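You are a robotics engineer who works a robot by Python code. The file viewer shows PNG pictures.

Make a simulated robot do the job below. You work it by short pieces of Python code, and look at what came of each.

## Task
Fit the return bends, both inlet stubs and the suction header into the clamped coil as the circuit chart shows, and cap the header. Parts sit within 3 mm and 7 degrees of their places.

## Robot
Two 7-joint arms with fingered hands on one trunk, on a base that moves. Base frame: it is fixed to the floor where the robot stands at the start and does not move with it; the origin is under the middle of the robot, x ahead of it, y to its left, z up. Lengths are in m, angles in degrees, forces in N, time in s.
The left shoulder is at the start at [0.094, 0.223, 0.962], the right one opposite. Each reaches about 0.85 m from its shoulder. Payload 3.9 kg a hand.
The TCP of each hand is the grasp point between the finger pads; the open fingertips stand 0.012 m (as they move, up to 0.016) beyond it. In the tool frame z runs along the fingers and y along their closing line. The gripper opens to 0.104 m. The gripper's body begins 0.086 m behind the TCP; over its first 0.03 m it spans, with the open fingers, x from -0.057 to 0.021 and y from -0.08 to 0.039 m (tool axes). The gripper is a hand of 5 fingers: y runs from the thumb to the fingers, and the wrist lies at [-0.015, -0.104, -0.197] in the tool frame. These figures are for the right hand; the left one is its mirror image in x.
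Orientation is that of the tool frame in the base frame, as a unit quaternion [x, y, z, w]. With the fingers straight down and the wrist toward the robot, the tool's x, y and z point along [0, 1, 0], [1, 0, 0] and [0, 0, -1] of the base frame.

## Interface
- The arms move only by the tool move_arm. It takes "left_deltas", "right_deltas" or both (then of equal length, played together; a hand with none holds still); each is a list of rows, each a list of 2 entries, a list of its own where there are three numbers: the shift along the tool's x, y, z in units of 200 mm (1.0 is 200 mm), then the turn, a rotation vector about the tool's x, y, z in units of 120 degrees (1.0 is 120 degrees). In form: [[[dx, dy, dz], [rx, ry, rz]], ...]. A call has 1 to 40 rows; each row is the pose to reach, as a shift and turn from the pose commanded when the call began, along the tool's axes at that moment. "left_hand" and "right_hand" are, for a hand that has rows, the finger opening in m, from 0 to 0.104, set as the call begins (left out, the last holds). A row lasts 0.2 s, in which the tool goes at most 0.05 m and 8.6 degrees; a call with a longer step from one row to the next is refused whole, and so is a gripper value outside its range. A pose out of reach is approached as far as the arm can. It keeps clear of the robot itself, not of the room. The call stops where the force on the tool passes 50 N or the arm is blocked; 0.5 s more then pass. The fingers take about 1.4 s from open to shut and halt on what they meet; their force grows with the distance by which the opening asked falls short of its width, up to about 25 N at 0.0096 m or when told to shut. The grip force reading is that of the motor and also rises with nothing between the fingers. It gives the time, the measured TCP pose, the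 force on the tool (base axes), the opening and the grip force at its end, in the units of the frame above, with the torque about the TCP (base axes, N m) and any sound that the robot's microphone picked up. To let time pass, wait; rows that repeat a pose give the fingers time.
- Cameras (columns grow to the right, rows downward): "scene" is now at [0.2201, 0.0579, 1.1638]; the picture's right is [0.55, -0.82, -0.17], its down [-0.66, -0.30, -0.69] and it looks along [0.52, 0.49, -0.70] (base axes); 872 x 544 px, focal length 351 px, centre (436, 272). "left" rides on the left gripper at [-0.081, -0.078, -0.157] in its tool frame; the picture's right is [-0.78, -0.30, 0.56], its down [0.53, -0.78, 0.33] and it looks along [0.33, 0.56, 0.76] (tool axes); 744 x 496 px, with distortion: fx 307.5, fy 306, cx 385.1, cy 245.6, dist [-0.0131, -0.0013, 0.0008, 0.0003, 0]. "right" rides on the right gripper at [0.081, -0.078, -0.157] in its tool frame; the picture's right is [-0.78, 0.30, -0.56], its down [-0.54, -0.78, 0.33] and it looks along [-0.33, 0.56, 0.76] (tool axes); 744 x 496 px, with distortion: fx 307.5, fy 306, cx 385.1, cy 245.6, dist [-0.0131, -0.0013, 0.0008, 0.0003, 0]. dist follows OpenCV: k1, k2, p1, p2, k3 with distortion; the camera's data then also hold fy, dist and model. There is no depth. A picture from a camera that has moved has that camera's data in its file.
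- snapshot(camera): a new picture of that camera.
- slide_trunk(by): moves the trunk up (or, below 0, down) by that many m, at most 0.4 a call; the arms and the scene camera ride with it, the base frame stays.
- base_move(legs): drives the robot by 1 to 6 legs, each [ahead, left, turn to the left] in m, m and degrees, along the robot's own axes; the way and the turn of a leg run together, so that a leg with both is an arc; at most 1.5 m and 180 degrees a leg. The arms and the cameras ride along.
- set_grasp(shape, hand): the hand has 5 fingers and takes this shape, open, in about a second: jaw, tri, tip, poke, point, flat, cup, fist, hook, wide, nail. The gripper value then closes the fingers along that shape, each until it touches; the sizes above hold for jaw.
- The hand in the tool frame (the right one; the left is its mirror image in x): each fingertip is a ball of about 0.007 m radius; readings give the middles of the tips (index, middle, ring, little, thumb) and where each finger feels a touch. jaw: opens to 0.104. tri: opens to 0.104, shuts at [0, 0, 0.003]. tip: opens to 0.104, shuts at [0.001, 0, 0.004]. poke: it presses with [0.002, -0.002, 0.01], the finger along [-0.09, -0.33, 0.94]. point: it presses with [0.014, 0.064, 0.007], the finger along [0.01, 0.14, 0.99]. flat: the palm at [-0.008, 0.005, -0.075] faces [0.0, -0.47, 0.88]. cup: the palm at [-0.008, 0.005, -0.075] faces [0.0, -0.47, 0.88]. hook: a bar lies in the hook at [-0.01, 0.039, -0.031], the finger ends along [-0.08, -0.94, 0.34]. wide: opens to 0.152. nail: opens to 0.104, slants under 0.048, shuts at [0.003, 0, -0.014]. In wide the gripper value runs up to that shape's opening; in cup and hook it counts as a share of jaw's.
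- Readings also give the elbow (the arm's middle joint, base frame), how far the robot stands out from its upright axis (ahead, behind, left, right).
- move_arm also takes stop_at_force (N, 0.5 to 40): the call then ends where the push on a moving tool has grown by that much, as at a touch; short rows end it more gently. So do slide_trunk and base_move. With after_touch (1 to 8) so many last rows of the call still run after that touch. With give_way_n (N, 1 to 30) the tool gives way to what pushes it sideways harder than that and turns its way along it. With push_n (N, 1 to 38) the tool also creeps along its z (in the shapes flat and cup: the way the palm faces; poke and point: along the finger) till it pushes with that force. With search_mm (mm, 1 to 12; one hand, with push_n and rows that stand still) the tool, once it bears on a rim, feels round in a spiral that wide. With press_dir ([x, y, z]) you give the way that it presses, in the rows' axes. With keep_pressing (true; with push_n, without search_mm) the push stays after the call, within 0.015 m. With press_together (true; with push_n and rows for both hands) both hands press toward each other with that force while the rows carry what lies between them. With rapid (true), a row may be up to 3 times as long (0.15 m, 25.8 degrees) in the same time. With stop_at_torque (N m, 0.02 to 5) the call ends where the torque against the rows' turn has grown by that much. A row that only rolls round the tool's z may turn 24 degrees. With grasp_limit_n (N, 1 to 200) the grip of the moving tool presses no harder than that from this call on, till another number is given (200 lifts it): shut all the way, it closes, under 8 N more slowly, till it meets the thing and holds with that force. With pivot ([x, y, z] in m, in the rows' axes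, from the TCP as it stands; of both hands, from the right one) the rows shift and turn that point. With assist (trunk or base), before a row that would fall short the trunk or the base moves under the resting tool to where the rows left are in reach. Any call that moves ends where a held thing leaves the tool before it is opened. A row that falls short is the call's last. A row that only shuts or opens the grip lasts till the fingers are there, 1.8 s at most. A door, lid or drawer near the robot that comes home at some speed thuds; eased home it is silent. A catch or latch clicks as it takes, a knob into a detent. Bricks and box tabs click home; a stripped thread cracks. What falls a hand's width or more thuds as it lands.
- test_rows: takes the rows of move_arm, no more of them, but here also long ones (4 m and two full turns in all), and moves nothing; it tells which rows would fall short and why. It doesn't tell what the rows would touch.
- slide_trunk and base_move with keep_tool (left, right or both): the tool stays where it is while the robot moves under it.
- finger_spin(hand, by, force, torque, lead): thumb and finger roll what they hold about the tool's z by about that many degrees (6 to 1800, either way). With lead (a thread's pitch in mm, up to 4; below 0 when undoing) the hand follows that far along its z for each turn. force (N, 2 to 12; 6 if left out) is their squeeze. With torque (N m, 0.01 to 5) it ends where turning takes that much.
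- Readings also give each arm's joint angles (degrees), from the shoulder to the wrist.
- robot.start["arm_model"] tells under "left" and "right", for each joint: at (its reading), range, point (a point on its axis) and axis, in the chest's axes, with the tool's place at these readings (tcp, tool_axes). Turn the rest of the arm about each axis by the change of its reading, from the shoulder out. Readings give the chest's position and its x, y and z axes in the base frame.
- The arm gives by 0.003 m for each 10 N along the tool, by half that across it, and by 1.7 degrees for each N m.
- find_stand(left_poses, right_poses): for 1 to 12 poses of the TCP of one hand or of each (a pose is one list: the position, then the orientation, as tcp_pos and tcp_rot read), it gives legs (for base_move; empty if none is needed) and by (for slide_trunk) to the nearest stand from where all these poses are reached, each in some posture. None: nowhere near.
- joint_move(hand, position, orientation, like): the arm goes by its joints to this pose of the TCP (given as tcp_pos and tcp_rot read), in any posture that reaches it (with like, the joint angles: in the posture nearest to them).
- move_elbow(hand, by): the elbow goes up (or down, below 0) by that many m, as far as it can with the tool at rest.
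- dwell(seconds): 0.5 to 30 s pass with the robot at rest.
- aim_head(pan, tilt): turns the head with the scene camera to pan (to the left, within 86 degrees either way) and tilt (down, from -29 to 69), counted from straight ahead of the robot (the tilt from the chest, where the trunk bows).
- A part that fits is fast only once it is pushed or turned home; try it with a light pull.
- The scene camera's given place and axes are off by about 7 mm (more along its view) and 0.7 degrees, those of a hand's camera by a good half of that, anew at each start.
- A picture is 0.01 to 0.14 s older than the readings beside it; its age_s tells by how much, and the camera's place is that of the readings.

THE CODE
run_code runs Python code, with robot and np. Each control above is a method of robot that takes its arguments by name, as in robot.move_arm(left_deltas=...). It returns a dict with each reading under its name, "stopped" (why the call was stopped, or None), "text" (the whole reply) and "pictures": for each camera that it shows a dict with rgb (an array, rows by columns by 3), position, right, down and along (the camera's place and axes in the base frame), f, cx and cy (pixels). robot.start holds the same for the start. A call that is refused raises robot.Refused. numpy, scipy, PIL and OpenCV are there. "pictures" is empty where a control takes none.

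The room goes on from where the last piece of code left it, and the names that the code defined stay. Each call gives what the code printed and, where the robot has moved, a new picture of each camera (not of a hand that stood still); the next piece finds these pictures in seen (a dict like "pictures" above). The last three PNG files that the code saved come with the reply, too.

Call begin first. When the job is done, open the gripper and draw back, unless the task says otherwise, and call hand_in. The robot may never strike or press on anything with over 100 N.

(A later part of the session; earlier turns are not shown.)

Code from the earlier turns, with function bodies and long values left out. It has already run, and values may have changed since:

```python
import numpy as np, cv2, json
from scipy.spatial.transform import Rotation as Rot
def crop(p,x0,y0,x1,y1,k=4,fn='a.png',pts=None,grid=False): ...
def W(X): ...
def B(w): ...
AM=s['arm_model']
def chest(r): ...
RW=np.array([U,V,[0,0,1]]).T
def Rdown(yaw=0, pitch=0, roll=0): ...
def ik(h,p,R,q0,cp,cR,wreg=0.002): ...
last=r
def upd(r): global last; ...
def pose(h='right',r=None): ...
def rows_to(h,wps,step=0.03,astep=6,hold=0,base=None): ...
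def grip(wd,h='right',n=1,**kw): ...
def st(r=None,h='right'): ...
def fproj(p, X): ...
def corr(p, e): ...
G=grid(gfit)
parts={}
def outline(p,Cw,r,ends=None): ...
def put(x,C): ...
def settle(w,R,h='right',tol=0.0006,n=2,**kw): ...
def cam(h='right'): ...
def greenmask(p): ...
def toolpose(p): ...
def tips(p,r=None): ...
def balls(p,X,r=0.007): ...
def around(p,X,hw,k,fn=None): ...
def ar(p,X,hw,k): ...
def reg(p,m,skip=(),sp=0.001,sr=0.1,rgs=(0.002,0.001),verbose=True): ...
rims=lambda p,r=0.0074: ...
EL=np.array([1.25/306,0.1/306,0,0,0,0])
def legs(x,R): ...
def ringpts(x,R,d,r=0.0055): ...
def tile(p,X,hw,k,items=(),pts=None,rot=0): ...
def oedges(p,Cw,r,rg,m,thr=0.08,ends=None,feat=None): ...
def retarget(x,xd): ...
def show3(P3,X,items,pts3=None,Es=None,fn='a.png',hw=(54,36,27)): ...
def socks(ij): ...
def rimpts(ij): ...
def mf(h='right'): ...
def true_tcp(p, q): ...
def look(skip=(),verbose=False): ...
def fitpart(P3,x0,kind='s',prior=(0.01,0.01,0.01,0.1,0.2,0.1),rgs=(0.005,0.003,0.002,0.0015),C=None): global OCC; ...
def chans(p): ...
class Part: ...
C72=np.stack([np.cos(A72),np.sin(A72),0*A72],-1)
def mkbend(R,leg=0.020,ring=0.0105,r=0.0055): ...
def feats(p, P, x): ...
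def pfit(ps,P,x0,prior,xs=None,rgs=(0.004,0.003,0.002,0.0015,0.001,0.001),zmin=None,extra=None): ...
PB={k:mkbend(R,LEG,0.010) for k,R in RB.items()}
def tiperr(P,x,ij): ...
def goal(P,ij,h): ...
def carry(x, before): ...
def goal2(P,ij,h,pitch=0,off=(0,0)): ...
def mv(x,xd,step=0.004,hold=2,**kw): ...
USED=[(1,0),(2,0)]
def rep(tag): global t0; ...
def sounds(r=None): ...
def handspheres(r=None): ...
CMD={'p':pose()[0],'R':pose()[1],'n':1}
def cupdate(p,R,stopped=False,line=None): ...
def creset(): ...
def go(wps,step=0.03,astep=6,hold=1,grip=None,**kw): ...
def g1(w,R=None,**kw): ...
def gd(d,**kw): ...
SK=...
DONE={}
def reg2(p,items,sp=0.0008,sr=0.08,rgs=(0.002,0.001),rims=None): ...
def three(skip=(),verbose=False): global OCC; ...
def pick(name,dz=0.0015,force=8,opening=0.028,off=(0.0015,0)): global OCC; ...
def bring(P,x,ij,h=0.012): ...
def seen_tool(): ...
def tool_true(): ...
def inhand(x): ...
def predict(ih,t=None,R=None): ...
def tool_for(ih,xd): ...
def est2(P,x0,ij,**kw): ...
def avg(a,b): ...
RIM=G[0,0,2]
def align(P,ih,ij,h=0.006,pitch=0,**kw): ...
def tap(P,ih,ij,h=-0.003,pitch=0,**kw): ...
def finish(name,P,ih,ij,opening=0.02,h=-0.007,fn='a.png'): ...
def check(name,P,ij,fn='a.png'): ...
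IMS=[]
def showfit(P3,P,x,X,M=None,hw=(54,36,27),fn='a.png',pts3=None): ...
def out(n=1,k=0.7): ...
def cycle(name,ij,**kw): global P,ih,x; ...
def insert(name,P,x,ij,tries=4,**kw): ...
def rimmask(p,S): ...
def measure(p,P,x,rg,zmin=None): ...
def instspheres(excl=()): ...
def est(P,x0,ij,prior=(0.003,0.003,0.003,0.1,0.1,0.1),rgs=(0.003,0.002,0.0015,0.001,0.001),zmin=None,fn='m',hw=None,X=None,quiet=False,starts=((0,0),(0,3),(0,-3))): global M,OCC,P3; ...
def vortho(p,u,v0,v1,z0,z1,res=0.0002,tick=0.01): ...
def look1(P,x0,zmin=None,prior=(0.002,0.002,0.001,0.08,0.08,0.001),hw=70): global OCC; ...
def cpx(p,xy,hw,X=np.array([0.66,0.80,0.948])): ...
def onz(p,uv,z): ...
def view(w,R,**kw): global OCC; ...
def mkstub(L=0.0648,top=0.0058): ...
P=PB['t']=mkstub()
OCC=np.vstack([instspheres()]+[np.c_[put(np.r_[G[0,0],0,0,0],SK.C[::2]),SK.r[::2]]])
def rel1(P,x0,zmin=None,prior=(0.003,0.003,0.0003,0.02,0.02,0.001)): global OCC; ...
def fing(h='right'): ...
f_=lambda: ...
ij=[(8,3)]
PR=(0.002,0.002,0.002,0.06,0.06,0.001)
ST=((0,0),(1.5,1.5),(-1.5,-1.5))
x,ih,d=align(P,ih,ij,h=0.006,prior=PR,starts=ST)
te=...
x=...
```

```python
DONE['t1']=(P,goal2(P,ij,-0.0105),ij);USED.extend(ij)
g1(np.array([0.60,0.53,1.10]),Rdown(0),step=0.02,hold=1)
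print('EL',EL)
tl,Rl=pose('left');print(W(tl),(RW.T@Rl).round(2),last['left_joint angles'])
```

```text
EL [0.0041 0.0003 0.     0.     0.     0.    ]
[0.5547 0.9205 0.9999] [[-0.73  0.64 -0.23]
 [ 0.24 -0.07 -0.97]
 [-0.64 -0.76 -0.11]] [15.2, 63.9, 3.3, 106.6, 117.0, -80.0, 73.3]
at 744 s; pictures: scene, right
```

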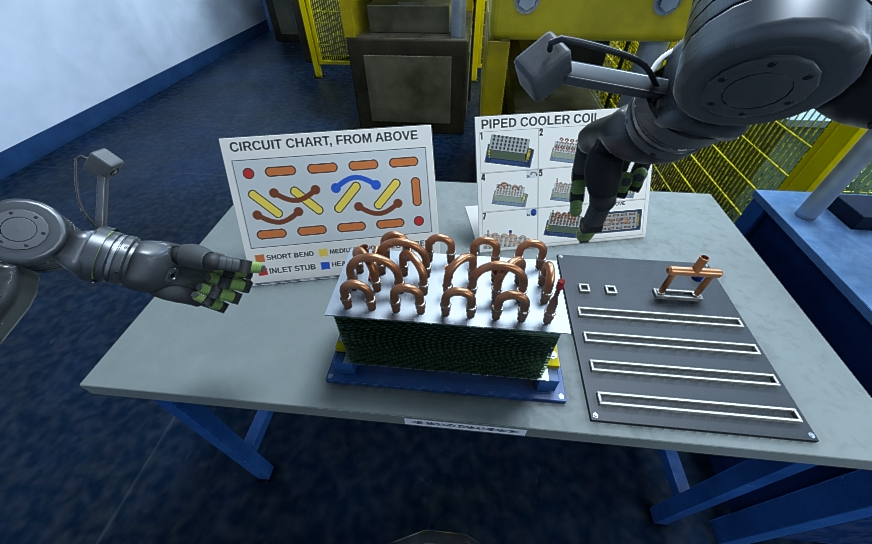

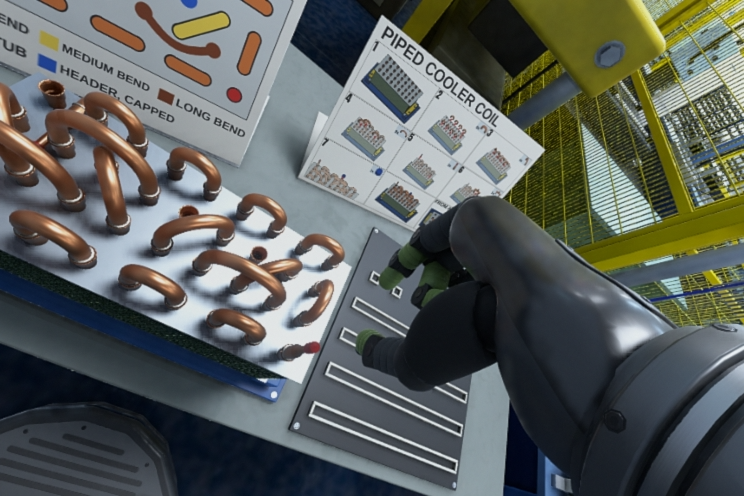

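```python
OBS=(W(tl),Rl.copy(),list(last['left_joint angles']))
CM={'right':CMD,'left':{}}
def cres(h): CM[h].update(p=pose(h)[0],R=pose(h)[1],n=1)
def goh(h,wps,step=0.03,astep=6,hold=1,grip=None,**kw):
    C=CM[h];p0,R0=C['p'],C['R'];rows=rows_to(h,wps,step,astep,hold,base=(p0,R0));a={h+'_deltas':rows}
    if grip is not None:a[h+'_hand']=grip
    r=upd(robot.move_arm(**a,**kw))
    pe=p0+R0@np.array(rows[-1][0])*0.2;Re=R0@Rot.from_rotvec(np.radians(np.array(rows[-1][1])*120)).as_matrix()
    if r['stopped']: print('  STOPPED:',r['stopped'][:150])
    sn=sounds(r)
    if sn and not r['stopped']: print('  ',sn)
    pm,Rm=pose(h);p,R=pe,Re;line=pe-p0
    if r['stopped']:
        if np.linalg.norm(line)>1e-6:
            l=line/np.linalg.norm(line);p=p+l*((pm-p)@l);C['n']=min(C['n'],3)
            if np.linalg.norm(pm-p)>0.004 or Rot.from_matrix(Rm@R.T).magnitude()>0.02: p,R=pm,Rm;C['n']=0
        else: p,R=pm,Rm;C['n']=0
    elif np.linalg.norm(pm-p)>0.006: print('  ! off by',(W(pm-p)*1000).round(1))
    C['n']=min(C['n']+1,9);g=1/C['n'];C['p']=p+g*(pm-p);C['R']=Rot.from_rotvec(g*Rot.from_matrix(Rm@R.T).as_rotvec()).as_matrix()@R
    return r
def l1(w,R=None,**kw): return goh('left',[(np.array(w,float),CM['left']['R'] if R is None else R)],**kw)
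def ld(d,**kw): return l1(W(CM['left']['p'])+d,**kw)
def tst(h,wps,step=0.04,astep=8): print(robot.test_rows(**{h+'_deltas':rows_to(h,[(np.array(w,float),R) for w,R in wps],step,astep,0)})['text'][:500].split('\nleft fing')[0].split('\nright fing')[0])
cres('left')
LW=[(np.array([0.58,0.96,1.08]),Rl),(np.array([0.68,0.93,1.08]),Rdown(-90)),(np.array([0.694,0.862,1.05]),Rdown(-90)),(np.array([0.694,0.862,0.96]),Rdown(-90))]
tst('left',LW)
cp,cR=chest(last);q=np.array(last['left_joint angles']);pa,Ra=tl,Rl
for w_,R_ in LW:
    for s_ in(0.33,0.66,1):
        Ri=Ra@Rot.from_rotvec(Rot.from_matrix(Ra.T@R_).as_rotvec()*s_).as_matrix();q,e,m=ik('left',pa+(B(w_)-pa)*s_,Ri,q,cp,cR)
    print(q.round(),round(e,4),round(m));pa,Ra=B(w_),R_
print(AM['left']['range'])
tst('right',[((0.70,0.58,1.10),Rdown(30)),((0.81,0.66,1.06),Rdown(80)),((0.81,0.67,1.0),Rdown(80))])
```

```text
every row is in reach
[ 39.  72. -13.  95. 127. -85.  73.] 0.0 30
[  92.   45.  -56.   68.  111. -103.  -59.] 0.0 12
[ 98.  43. -74.  71. 118. -89. -57.] 0.0 26
[ 86.  44. -70.  76. 113. -83. -60.] 0.0 32
[[-66.0, 170.0], [-23.0, 147.0], [-147.0, 147.0], [2.0, 144.0], [-164.0, 164.0], [-115.0, 115.0], [-172.0, 172.0]]
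every row is in reach
at 744 s; pictures: scene
```

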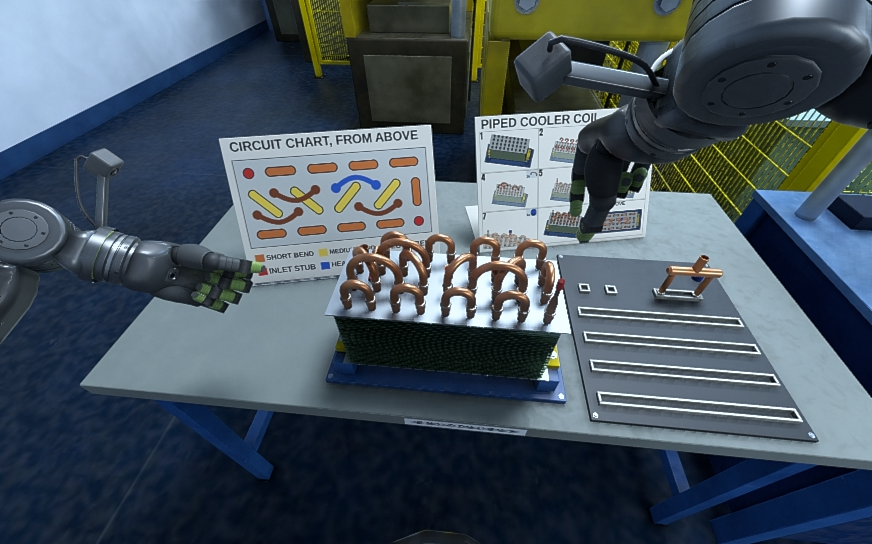

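```python
goh('left',LW[:2],step=0.03,astep=7,hold=1);st(h='left')
upd(robot.set_grasp(shape='point',hand='left'));cres('left')
l1((0.694,0.875,1.06),Rdown(-90),hold=3);st(h='left');print(np.array(last['left_fingertips']).round(4))
creset();go([(np.array((0.70,0.58,1.10)),Rdown(30)),(np.array((0.81,0.63,1.06)),Rdown(80)),(np.array((0.81,0.64,1.0)),Rdown(80))],step=0.03,astep=7,hold=2);st()
print(np.array(last['left_fingertips']).round(4))
```

```text
t 749.9 W [0.6801 0.9293 1.0816] pitch/roll/yaw [ -0.3   0.  -90.1] F [ 1.  -0.3 -0.5] T [-0.01, -0.03, 0.03] w 0.0001 gf 0.0 q [  90   44  -50   69  108 -106  -57]
t 752.6 W [0.6925 0.8722 1.06  ] pitch/roll/yaw [  0.3  -0.  -89.9] F [-0.1  0.2  0.4] T [-0.01, 0.03, 0.0] w 0.0959 gf 0.1 q [  88   39  -51   72  106 -101  -52]
[[-0.0143  0.0631 -0.0005]
 [ 0.0094 -0.0067 -0.0576]
 [ 0.0246 -0.0097 -0.0638]
 [ 0.0371 -0.0102 -0.0669]
 [-0.0177  0.0307 -0.027 ]]
t 757.2 W [0.8086 0.6403 1.0022] pitch/roll/yaw [-0.   0.1 80. ] F [-0.2  0.4  0.5] T [0.03, -0.01, 0.02] w 0.0283 gf 0.0 q [ 97   6 -78  34 111 -77 -54]
[[-0.0143  0.0631 -0.0005]
 [ 0.0094 -0.0067 -0.0576]
 [ 0.0246 -0.0097 -0.0638]
 [ 0.0371 -0.0102 -0.0669]
 [-0.0177  0.0307 -0.027 ]]
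at 757 s; pictures: scene, right, left
```

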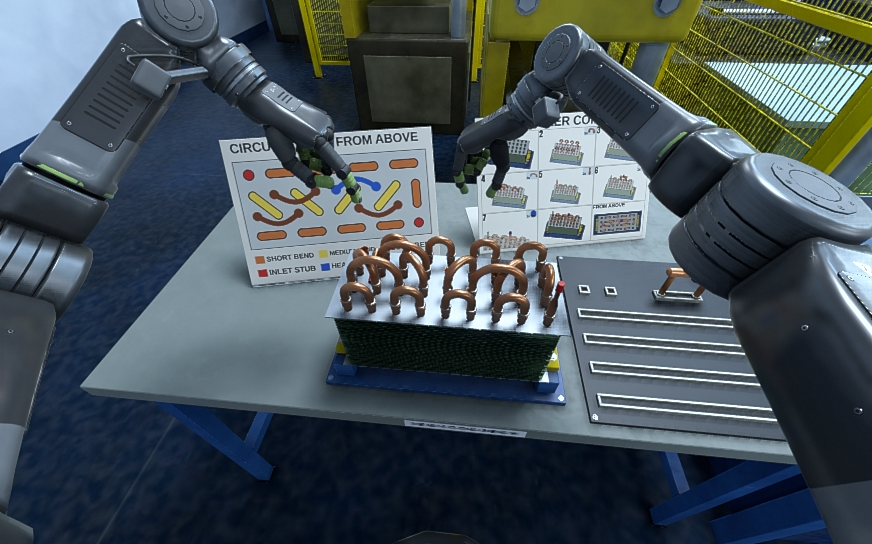

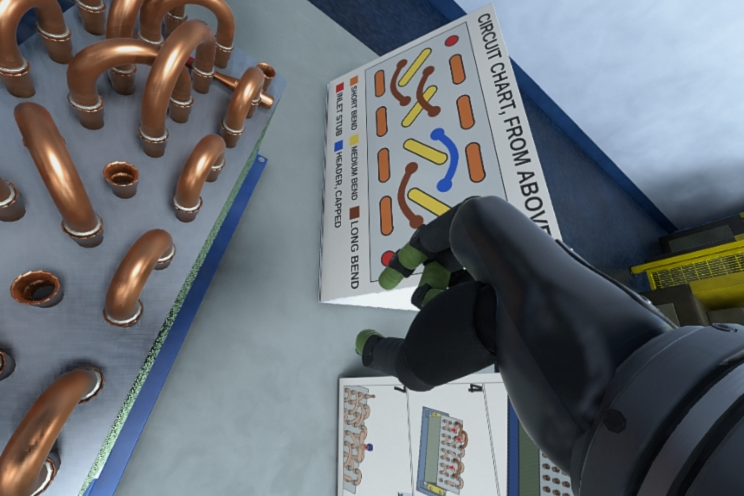

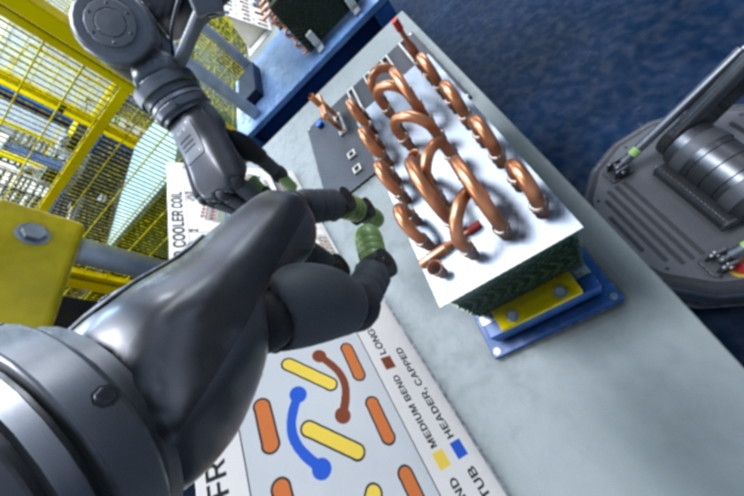

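```python
g1((0.84,0.69,0.975),Rdown(115),step=0.02,astep=7,hold=2);st()
FT=np.array([-0.0143,0.0631,-0.0005])
def lfin(w,R=None,**kw):
    R=CM['left']['R'] if R is None else R;return l1(W(B(np.array(w))-R@FT),R,**kw)
def ltips(): t,R=pose('left');return t+np.array(last['left_fingertips'])@R.T
def circ(im,p,X,r,x0,y0,k,col=(255,255,0)):
    d=X-p['position'];d/=np.linalg.norm(d);a=np.cross(d,[0,0,1.]);a/=np.linalg.norm(a);b=np.cross(d,a)
    for q in fproj(p,X+r*(C72[::2,:1]*a+C72[::2,1:2]*b)): cv2.circle(im,(int(round((q[0]-x0+.5)*k-.5)),int(round((q[1]-y0+.5)*k-.5))),1,col,-1)
def regall(h):
    p=cam() if h=='right' else corr(cam('left'),EL);p['cam']=h
    return reg2(p,[(P_,x_,RIM+0.006) for P_,x_,ij_ in DONE.values()]+[(SK,np.r_[G[0,0],0,0,0],None)],sp=0.0015,sr=0.2)
def lsph():
    t,R=pose('left');f=np.array(last['left_fingertips']);S=[]
    def cap(a,b,ra,rb):
        for s_ in np.linspace(0,1,8): S.append(np.r_[t+R@(a+(b-a)*s_),ra+(rb-ra)*s_])
    if last['left_shape']=='point':
        cap(f[0],f[0]+(0,-0.008,-0.06),0.007,0.009);cap(f[4],f[4]+(0,-0.025,0),0.008,0.011);cap(f[4]+(0,-0.025,0),f[4]+(0.005,-0.06,-0.04),0.011,0.016)
    else:
        a=f[4];b=a+(0,-0.012,-0.02);c=b+(0,-0.016,-0.045);cap(a,b,0.008,0.0105);cap(b,c,0.0105,0.016)
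        a=f[0];b=a+(0,0.011,-0.018);cap(a,b,0.007,0.008);cap(b,b+(0,0.008,-0.03),0.008,0.009)
    return np.array(S)
def two(X,xl0=None,hw=(55,55),prior=(0.004,0.003,0.001,0.03,0.001,0.06),rgs=(0.003,0.002,0.001,0.001),fing_=(0,)):
    global OCC,P2
    OCC=np.vstack([lsph(),handspheres()]);P2=[regall('right'),regall('left')];x=None
    if xl0 is not None:
        OCC=np.vstack([lsph(),handspheres(),instspheres(),np.c_[put(np.r_[G[0,0],0,0,0],SK.C[::2]),SK.r[::2]]])
        x,info,M=pfit(P2,PB['t'],xl0,prior,rgs=rgs)
        print('stub',W(put(x,np.array([[0,0,0.0058],[0,0,-0.0648]]))).round(4).tolist(),np.degrees(x[3:]).round(1),info['n'],info['med'])
    ims=[]
    for p,h_ in zip(P2,hw):
        c=fproj(p,B(np.array(X))[None])[0];x0,y0=int(round(c[0]-h_)),int(round(c[1]-h_));k=8
        im=crop(p,x0,y0,x0+2*h_,y0+2*h_,k=k,fn=None)
        for i in fing_: circ(im,p,ltips()[i],0.007 if i<4 else 0.008,x0,y0,k)
        if x is not None:
            for q in fproj(p,put(x,feats(p,PB['t'],x)[0])): cv2.circle(im,(int(round((q[0]-x0+.5)*k-.5)),int(round((q[1]-y0+.5)*k-.5))),1,(0,255,0),-1)
        ims.append(cv2.resize(im,(900,900),interpolation=cv2.INTER_AREA))
    IMS.append(np.hstack(ims));del IMS[:-6];print('reg',[(p.get('regd',np.zeros(3))*1000).round(1) for p in P2],'Ltips',W(ltips()[list(fing_)]).round(4).tolist())
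    return x
lfin((0.684,0.800,1.03),Rdown(-90),step=0.015,hold=0);lfin((0.684,0.800,1.0),step=0.01,hold=2,stop_at_force=3);st(h='left')
xl=two((0.68,0.80,0.975),parts['t0'],hw=(60,60));out(1,1.0)
```

```text
! off by [-24.6 -42.7  22.6]
t 758.4 W [0.8154 0.6473 0.9976] pitch/roll/yaw [ 0.   0.1 85.6] F [ 0.2 -0.4  0.2] T [-0.01, 0.0, 0.0] w 0.0283 gf 0.1 q [ 99  -6 -76   8 112 -84 -71]
t 761.2 W [0.6979 0.8638 0.9997] pitch/roll/yaw [ -0.2  -0.1 -90.1] F [ 0.8 -0.3 -0.2] T [-0.01, 0.0, -0.01] w 0.0959 gf 0.1 q [ 80  39 -52  74 103 -95 -55]
stub [[0.6263, 0.7941, 0.948], [0.6966, 0.7999, 0.9508]] [ 92.3   0.  -85.3] [0, 122] [None, 0.24]
reg [array([-0.5, -0.5, -0.3]), array([-0.2, -0.8,  0.2])] Ltips [[0.6836, 0.8007, 1.0]]
at 761 s; pictures: scene, right, left, a.png
```

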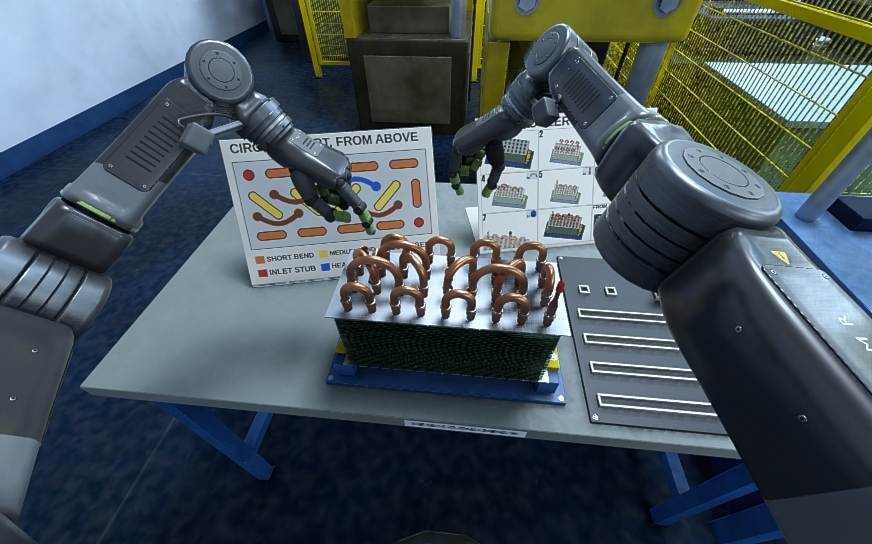

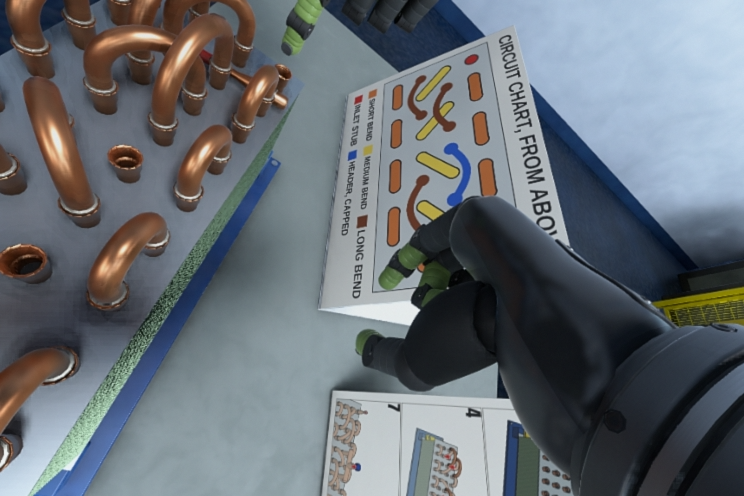

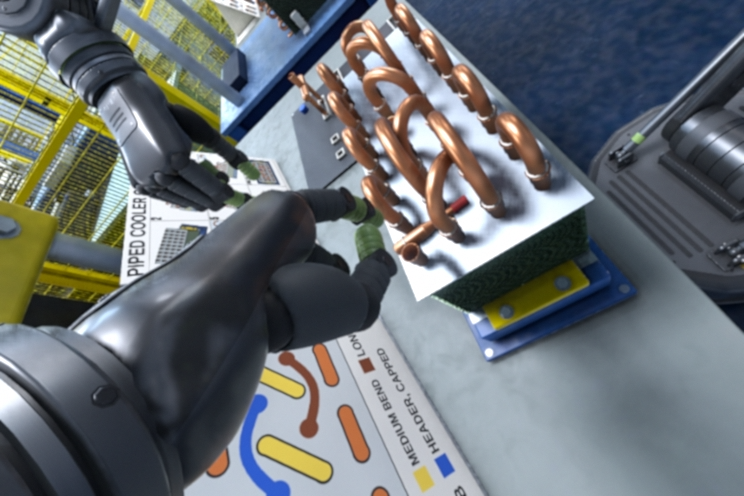

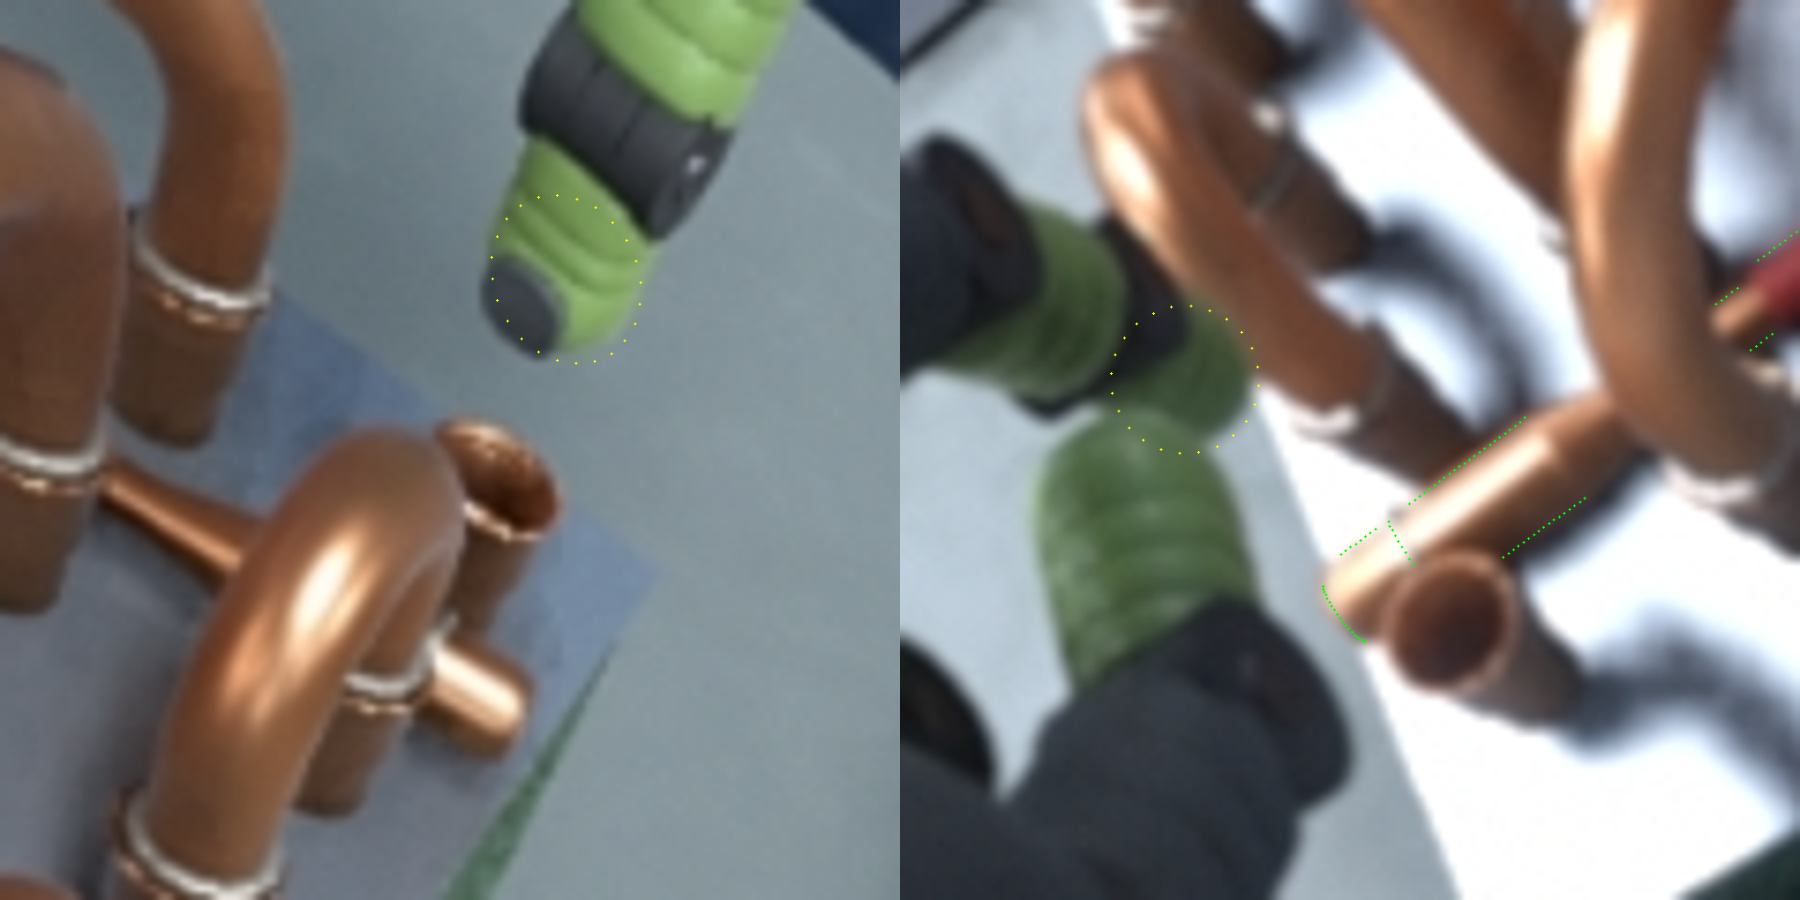

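```python
creset()
lfin((0.677,0.7990,0.985),step=0.005,hold=1,stop_at_force=2)
lfin((0.677,0.7985,0.968),step=0.003,hold=2,stop_at_force=1.5);st(h='left');print(last.get('left_touch'))
xl=two((0.68,0.80,0.96),xl,hw=(60,60));out(1,1.0)
```

```text
t 764.2 W [0.691  0.8623 0.9694] pitch/roll/yaw [ -0.2  -0.1 -90.1] F [0.7 0.6 1.5] T [-0.05, 0.01, -0.01] w 0.0959 gf 0.1 q [ 77  41 -54  77 103 -91 -56]
None
stub [[0.6261, 0.7942, 0.948], [0.6963, 0.8013, 0.9512]] [ 92.6   0.  -84.2] [0, 100] [None, 0.3]
reg [array([-0.5, -0.5, -0.3]), array([-0.3, -2.1,  0.7])] Ltips [[0.6767, 0.7992, 0.9697]]
at 764 s; pictures: scene, left, a.png
```

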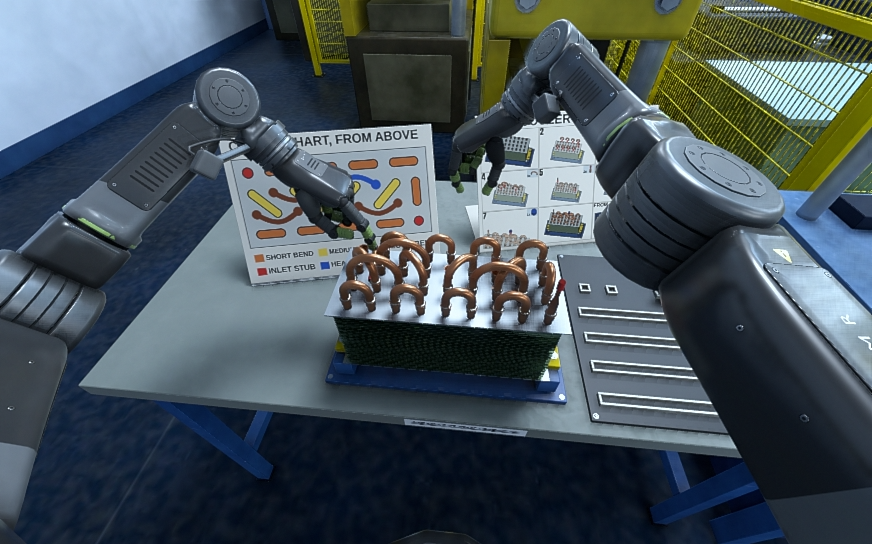

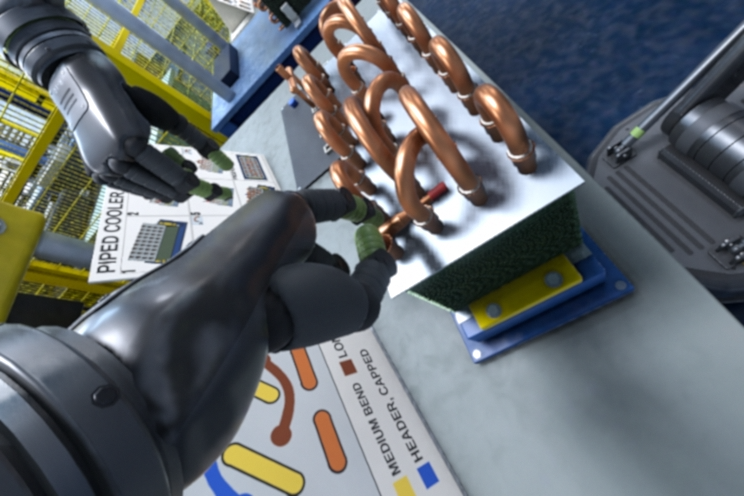

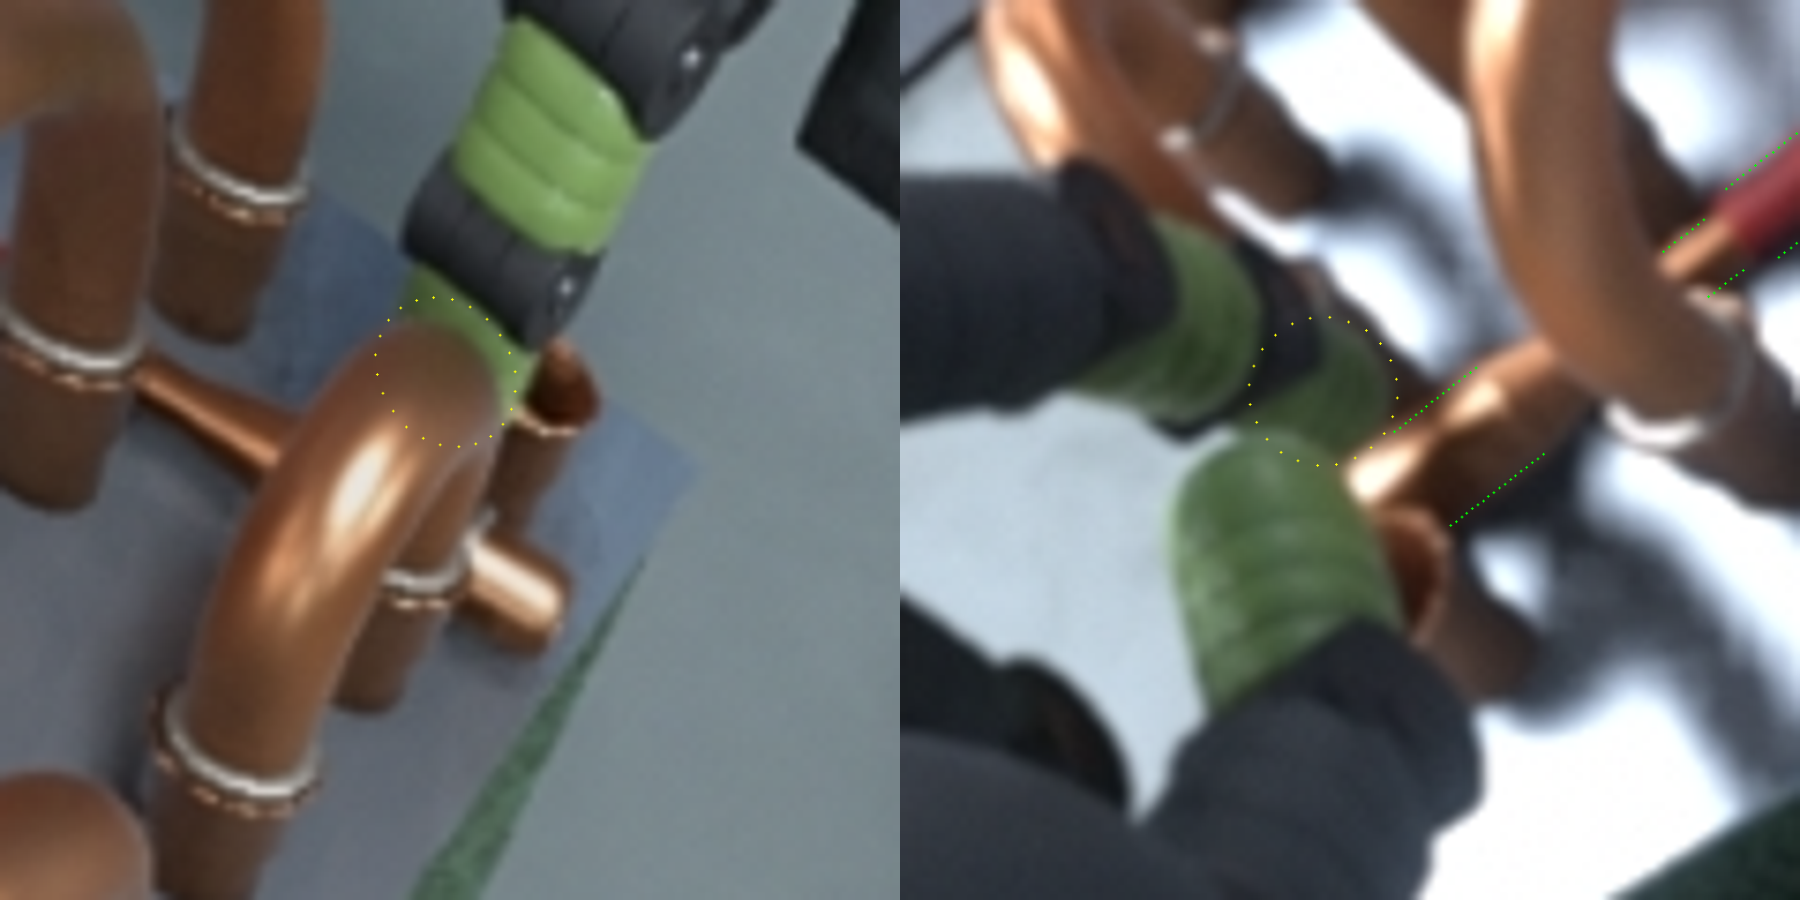

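```python
lfin((0.677,0.7985,0.9605),step=0.001,hold=2,stop_at_force=1.5);st(h='left');print(last.get('left_touch'),mf('left'))
upd(robot.dwell(seconds=1));print(last.get('left_touch'),mf('left'));print(np.array(last['left_fingertips'])[0])
xl=two((0.68,0.80,0.96),xl,hw=(60,60));out(1,1.0)
```

```text
t 766.4 W [0.6926 0.8622 0.9611] pitch/roll/yaw [ -0.2  -0.1 -90.1] F [-0.3  0.3 -0.6] T [0.0, 0.03, 0.0] w 0.0959 gf 0.0 q [ 77  41 -54  78 103 -91 -56]
None [0.1 0.3 0.2]
None [0.3 0.1 0. ]
[-0.0143  0.0631 -0.0005]
stub [[0.6261, 0.7945, 0.9479], [0.6961, 0.8023, 0.9516]] [ 93.    0.  -83.6] [0, 92] [None, 0.3]
reg [array([-0.5, -0.6, -0.3]), array([-1.2, -3. , -0.7])] Ltips [[0.6782, 0.7991, 0.9615]]
at 767 s; pictures: scene, left, a.png
```

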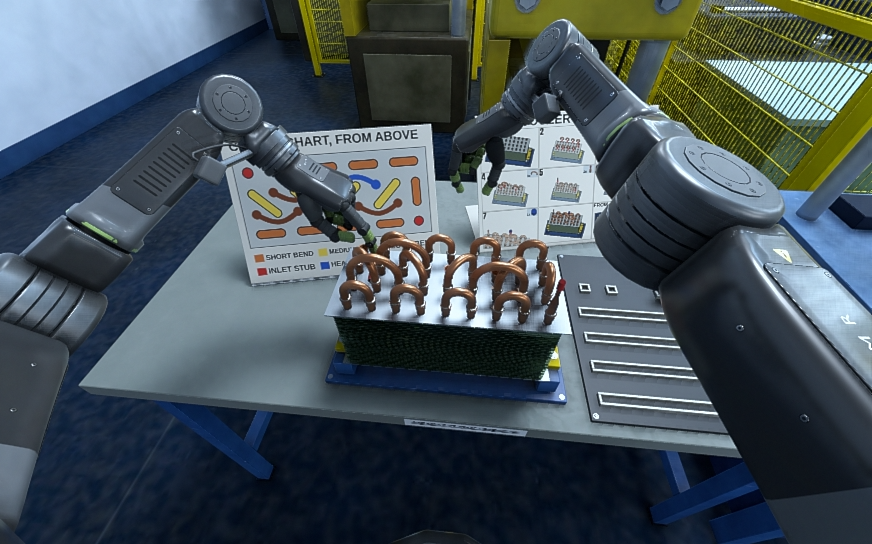

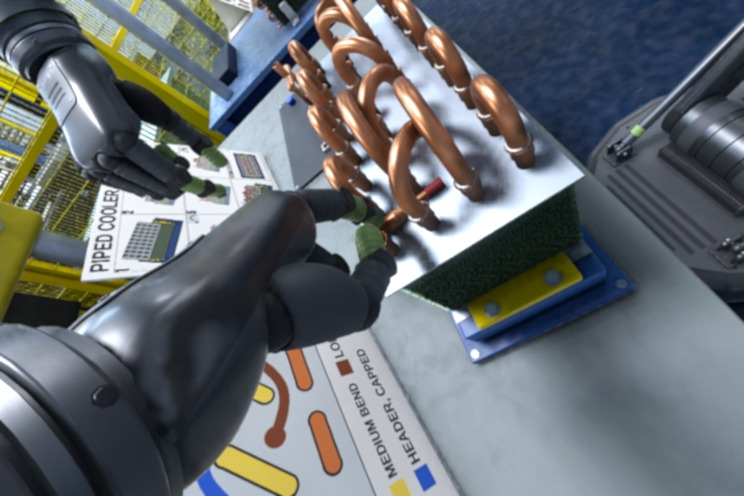

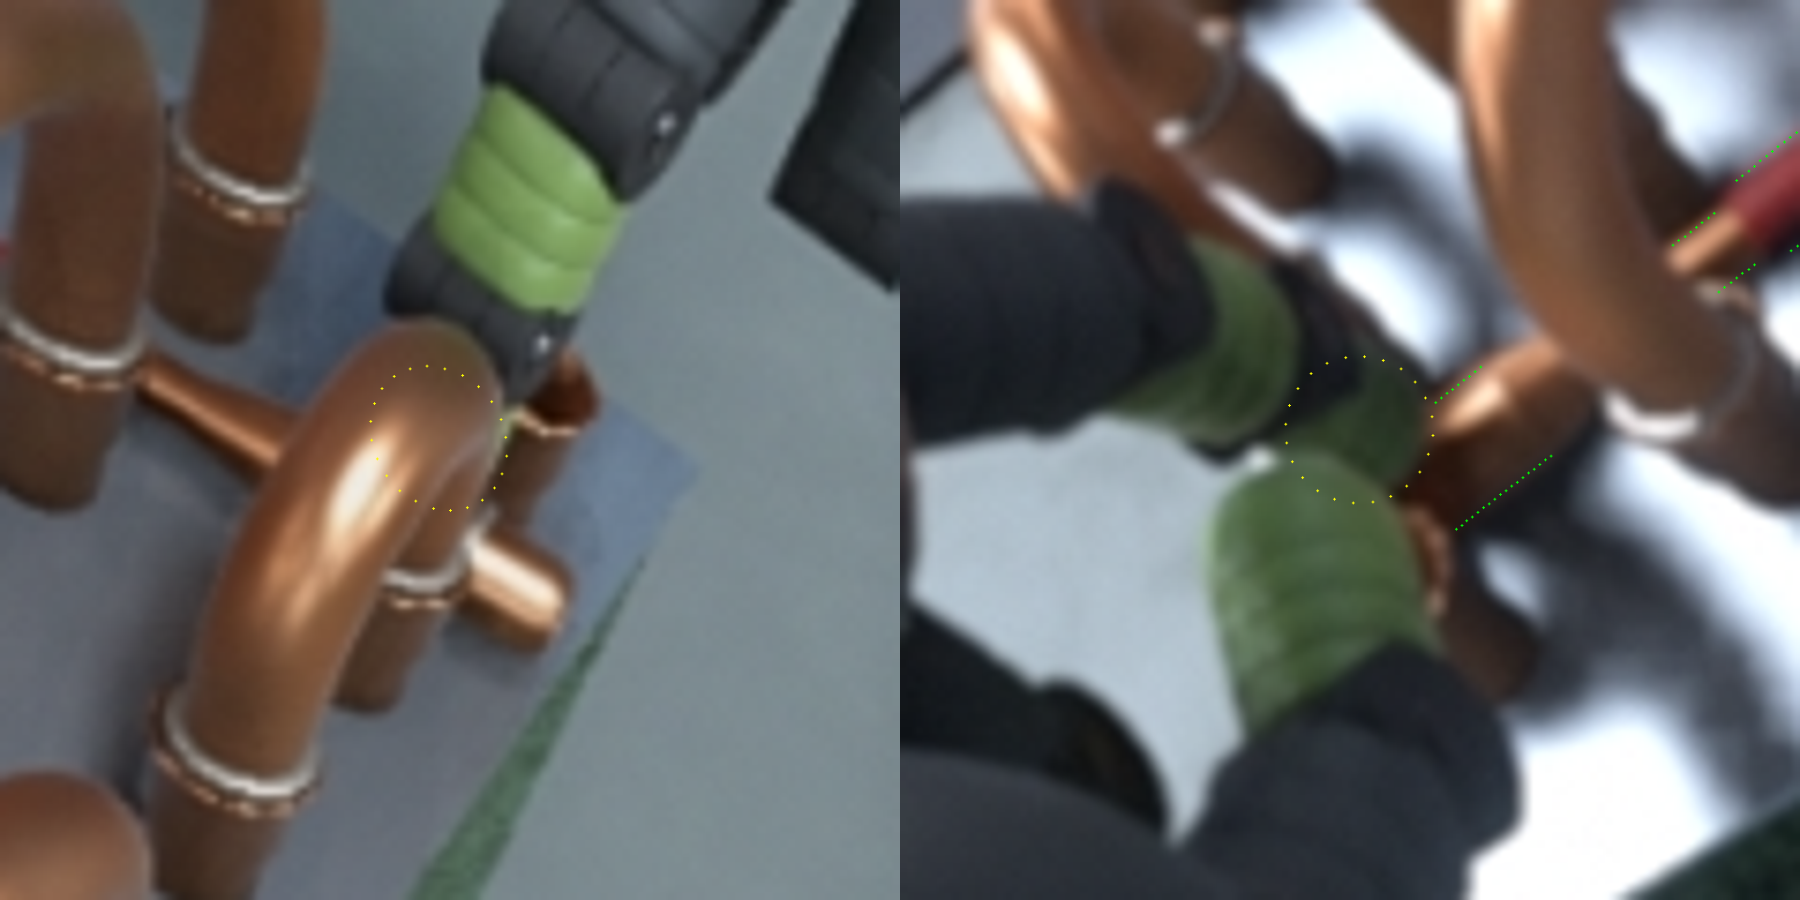

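```python
for k in range(4):
    ld((0,0,-0.0015),step=0.001,hold=3,stop_at_force=2.0);print(W(ltips()[0]).round(4),last.get('left_touch'),mf('left'))
    if last.get('left_touch') or mf('left')[2]>0.9 or last['stopped']: break
xl=two((0.68,0.80,0.96),xl,hw=(60,60));out(1,1.0)
```

```text
[0.6783 0.7972 0.9613] [[-0.0137, 0.0641, 0.0057], None, None, None, None] [ 0.1 -0.1  1.1]
stub [[0.6262, 0.7914, 0.9481], [0.6959, 0.8026, 0.9516]] [ 92.8  -0.  -80.9] [0, 94] [None, 0.24]
reg [array([-0.5, -0.6, -0.3]), array([-0.9, -2.5, -1.2])] Ltips [[0.6783, 0.7972, 0.9613]]
at 769 s; pictures: scene, left, a.png
```

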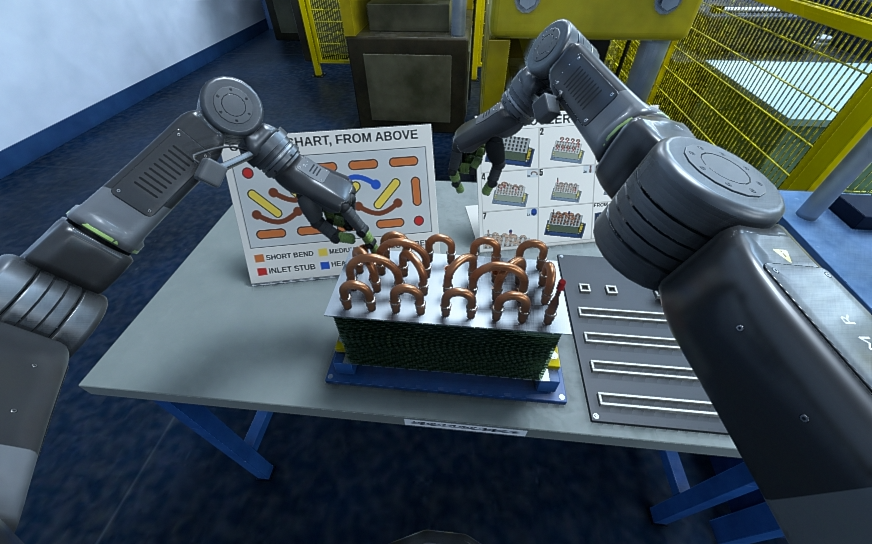

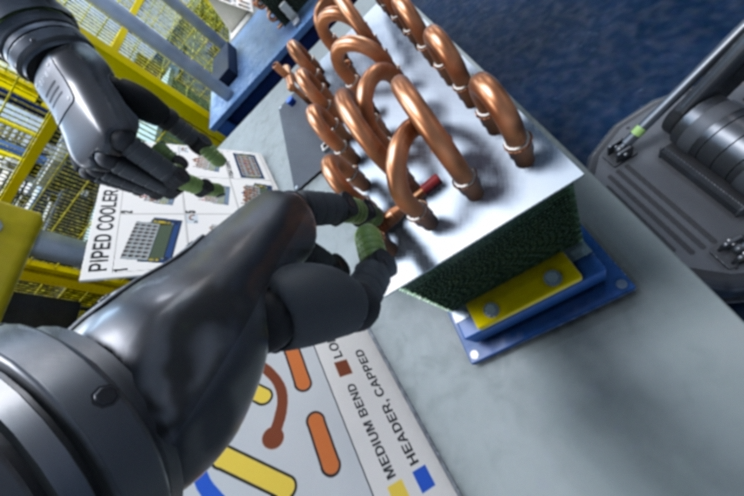

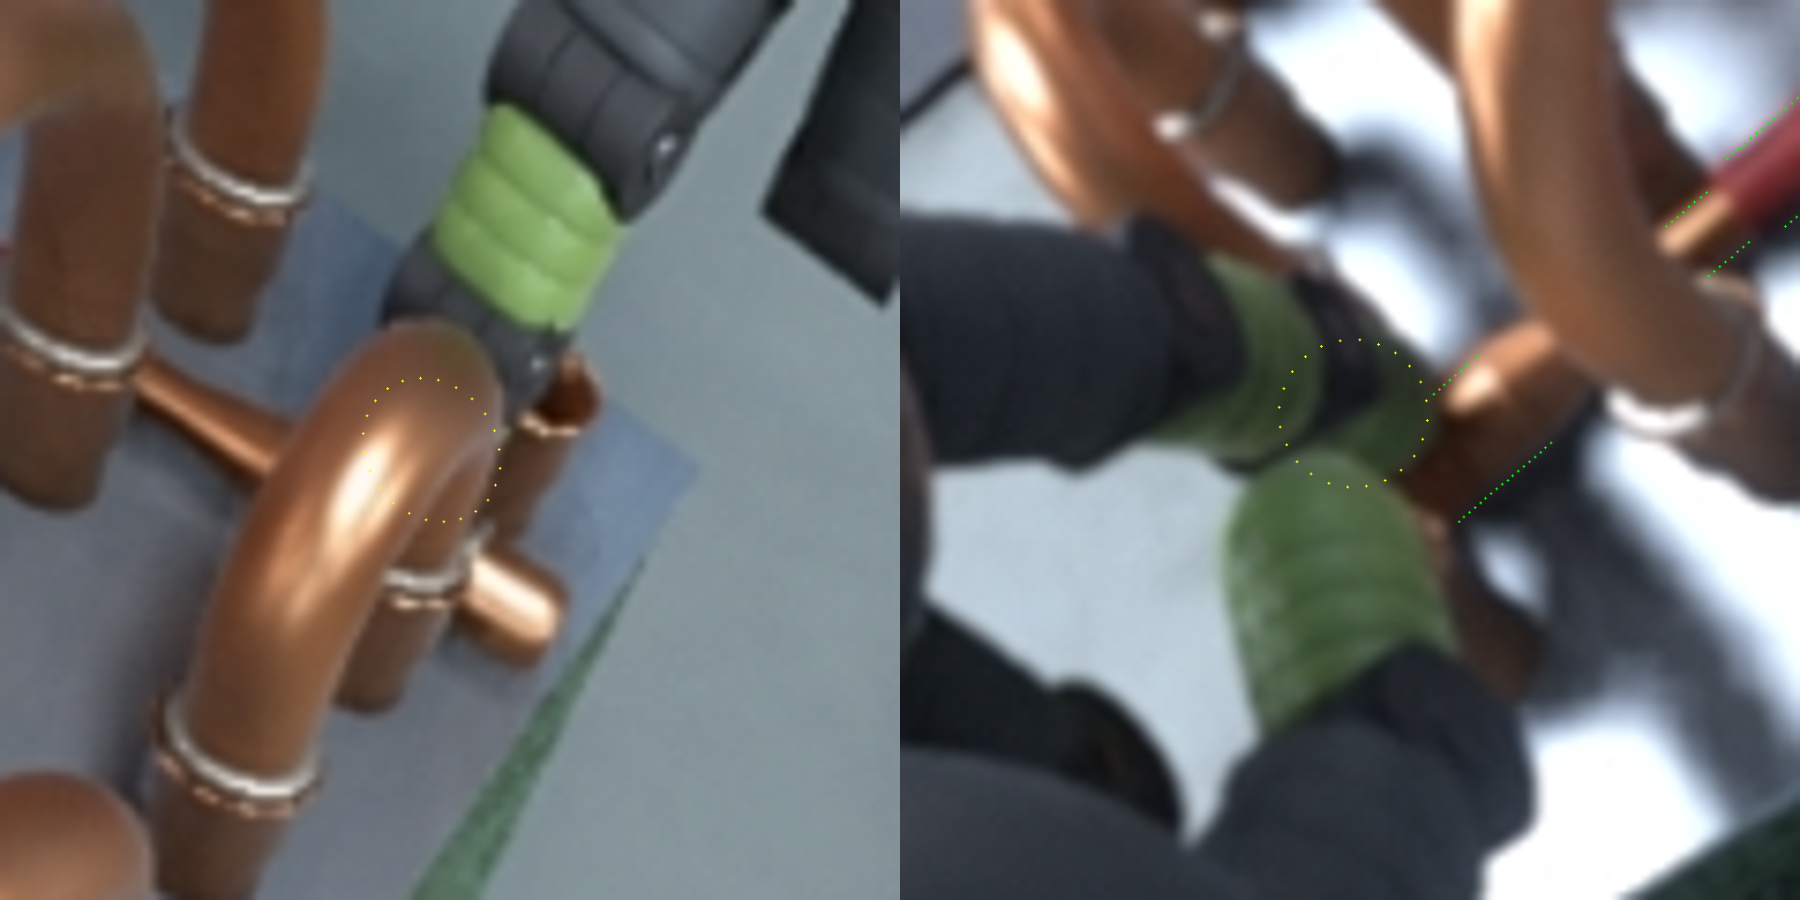

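```python
ld((0.008,0.0006,-0.0004),step=0.0015,hold=3,stop_at_force=4);print(W(ltips()[0]).round(4),last.get('left_touch'),mf('left'))
x0=xl.copy();x0[0]+=0.006
xl=two((0.68,0.80,0.96),x0,hw=(60,70),prior=(0.006,0.003,0.001,0.03,0.001,0.06),rgs=(0.005,0.003,0.002,0.001));out(1,1.0)
```

```text
[0.686  0.8003 0.9591] [[-0.013, 0.0632, 0.0055], None, None, None, None] [-0.4  0.1  1.6]
stub [[0.6271, 0.7919, 0.9479], [0.6967, 0.8031, 0.9518]] [ 93.1   0.  -80.8] [0, 85] [None, 0.3]
reg [array([-0.5, -0.4, -0.3]), array([-0.5, -2. , -1.5])] Ltips [[0.686, 0.8003, 0.9591]]
at 771 s; pictures: scene, left, a.png
```

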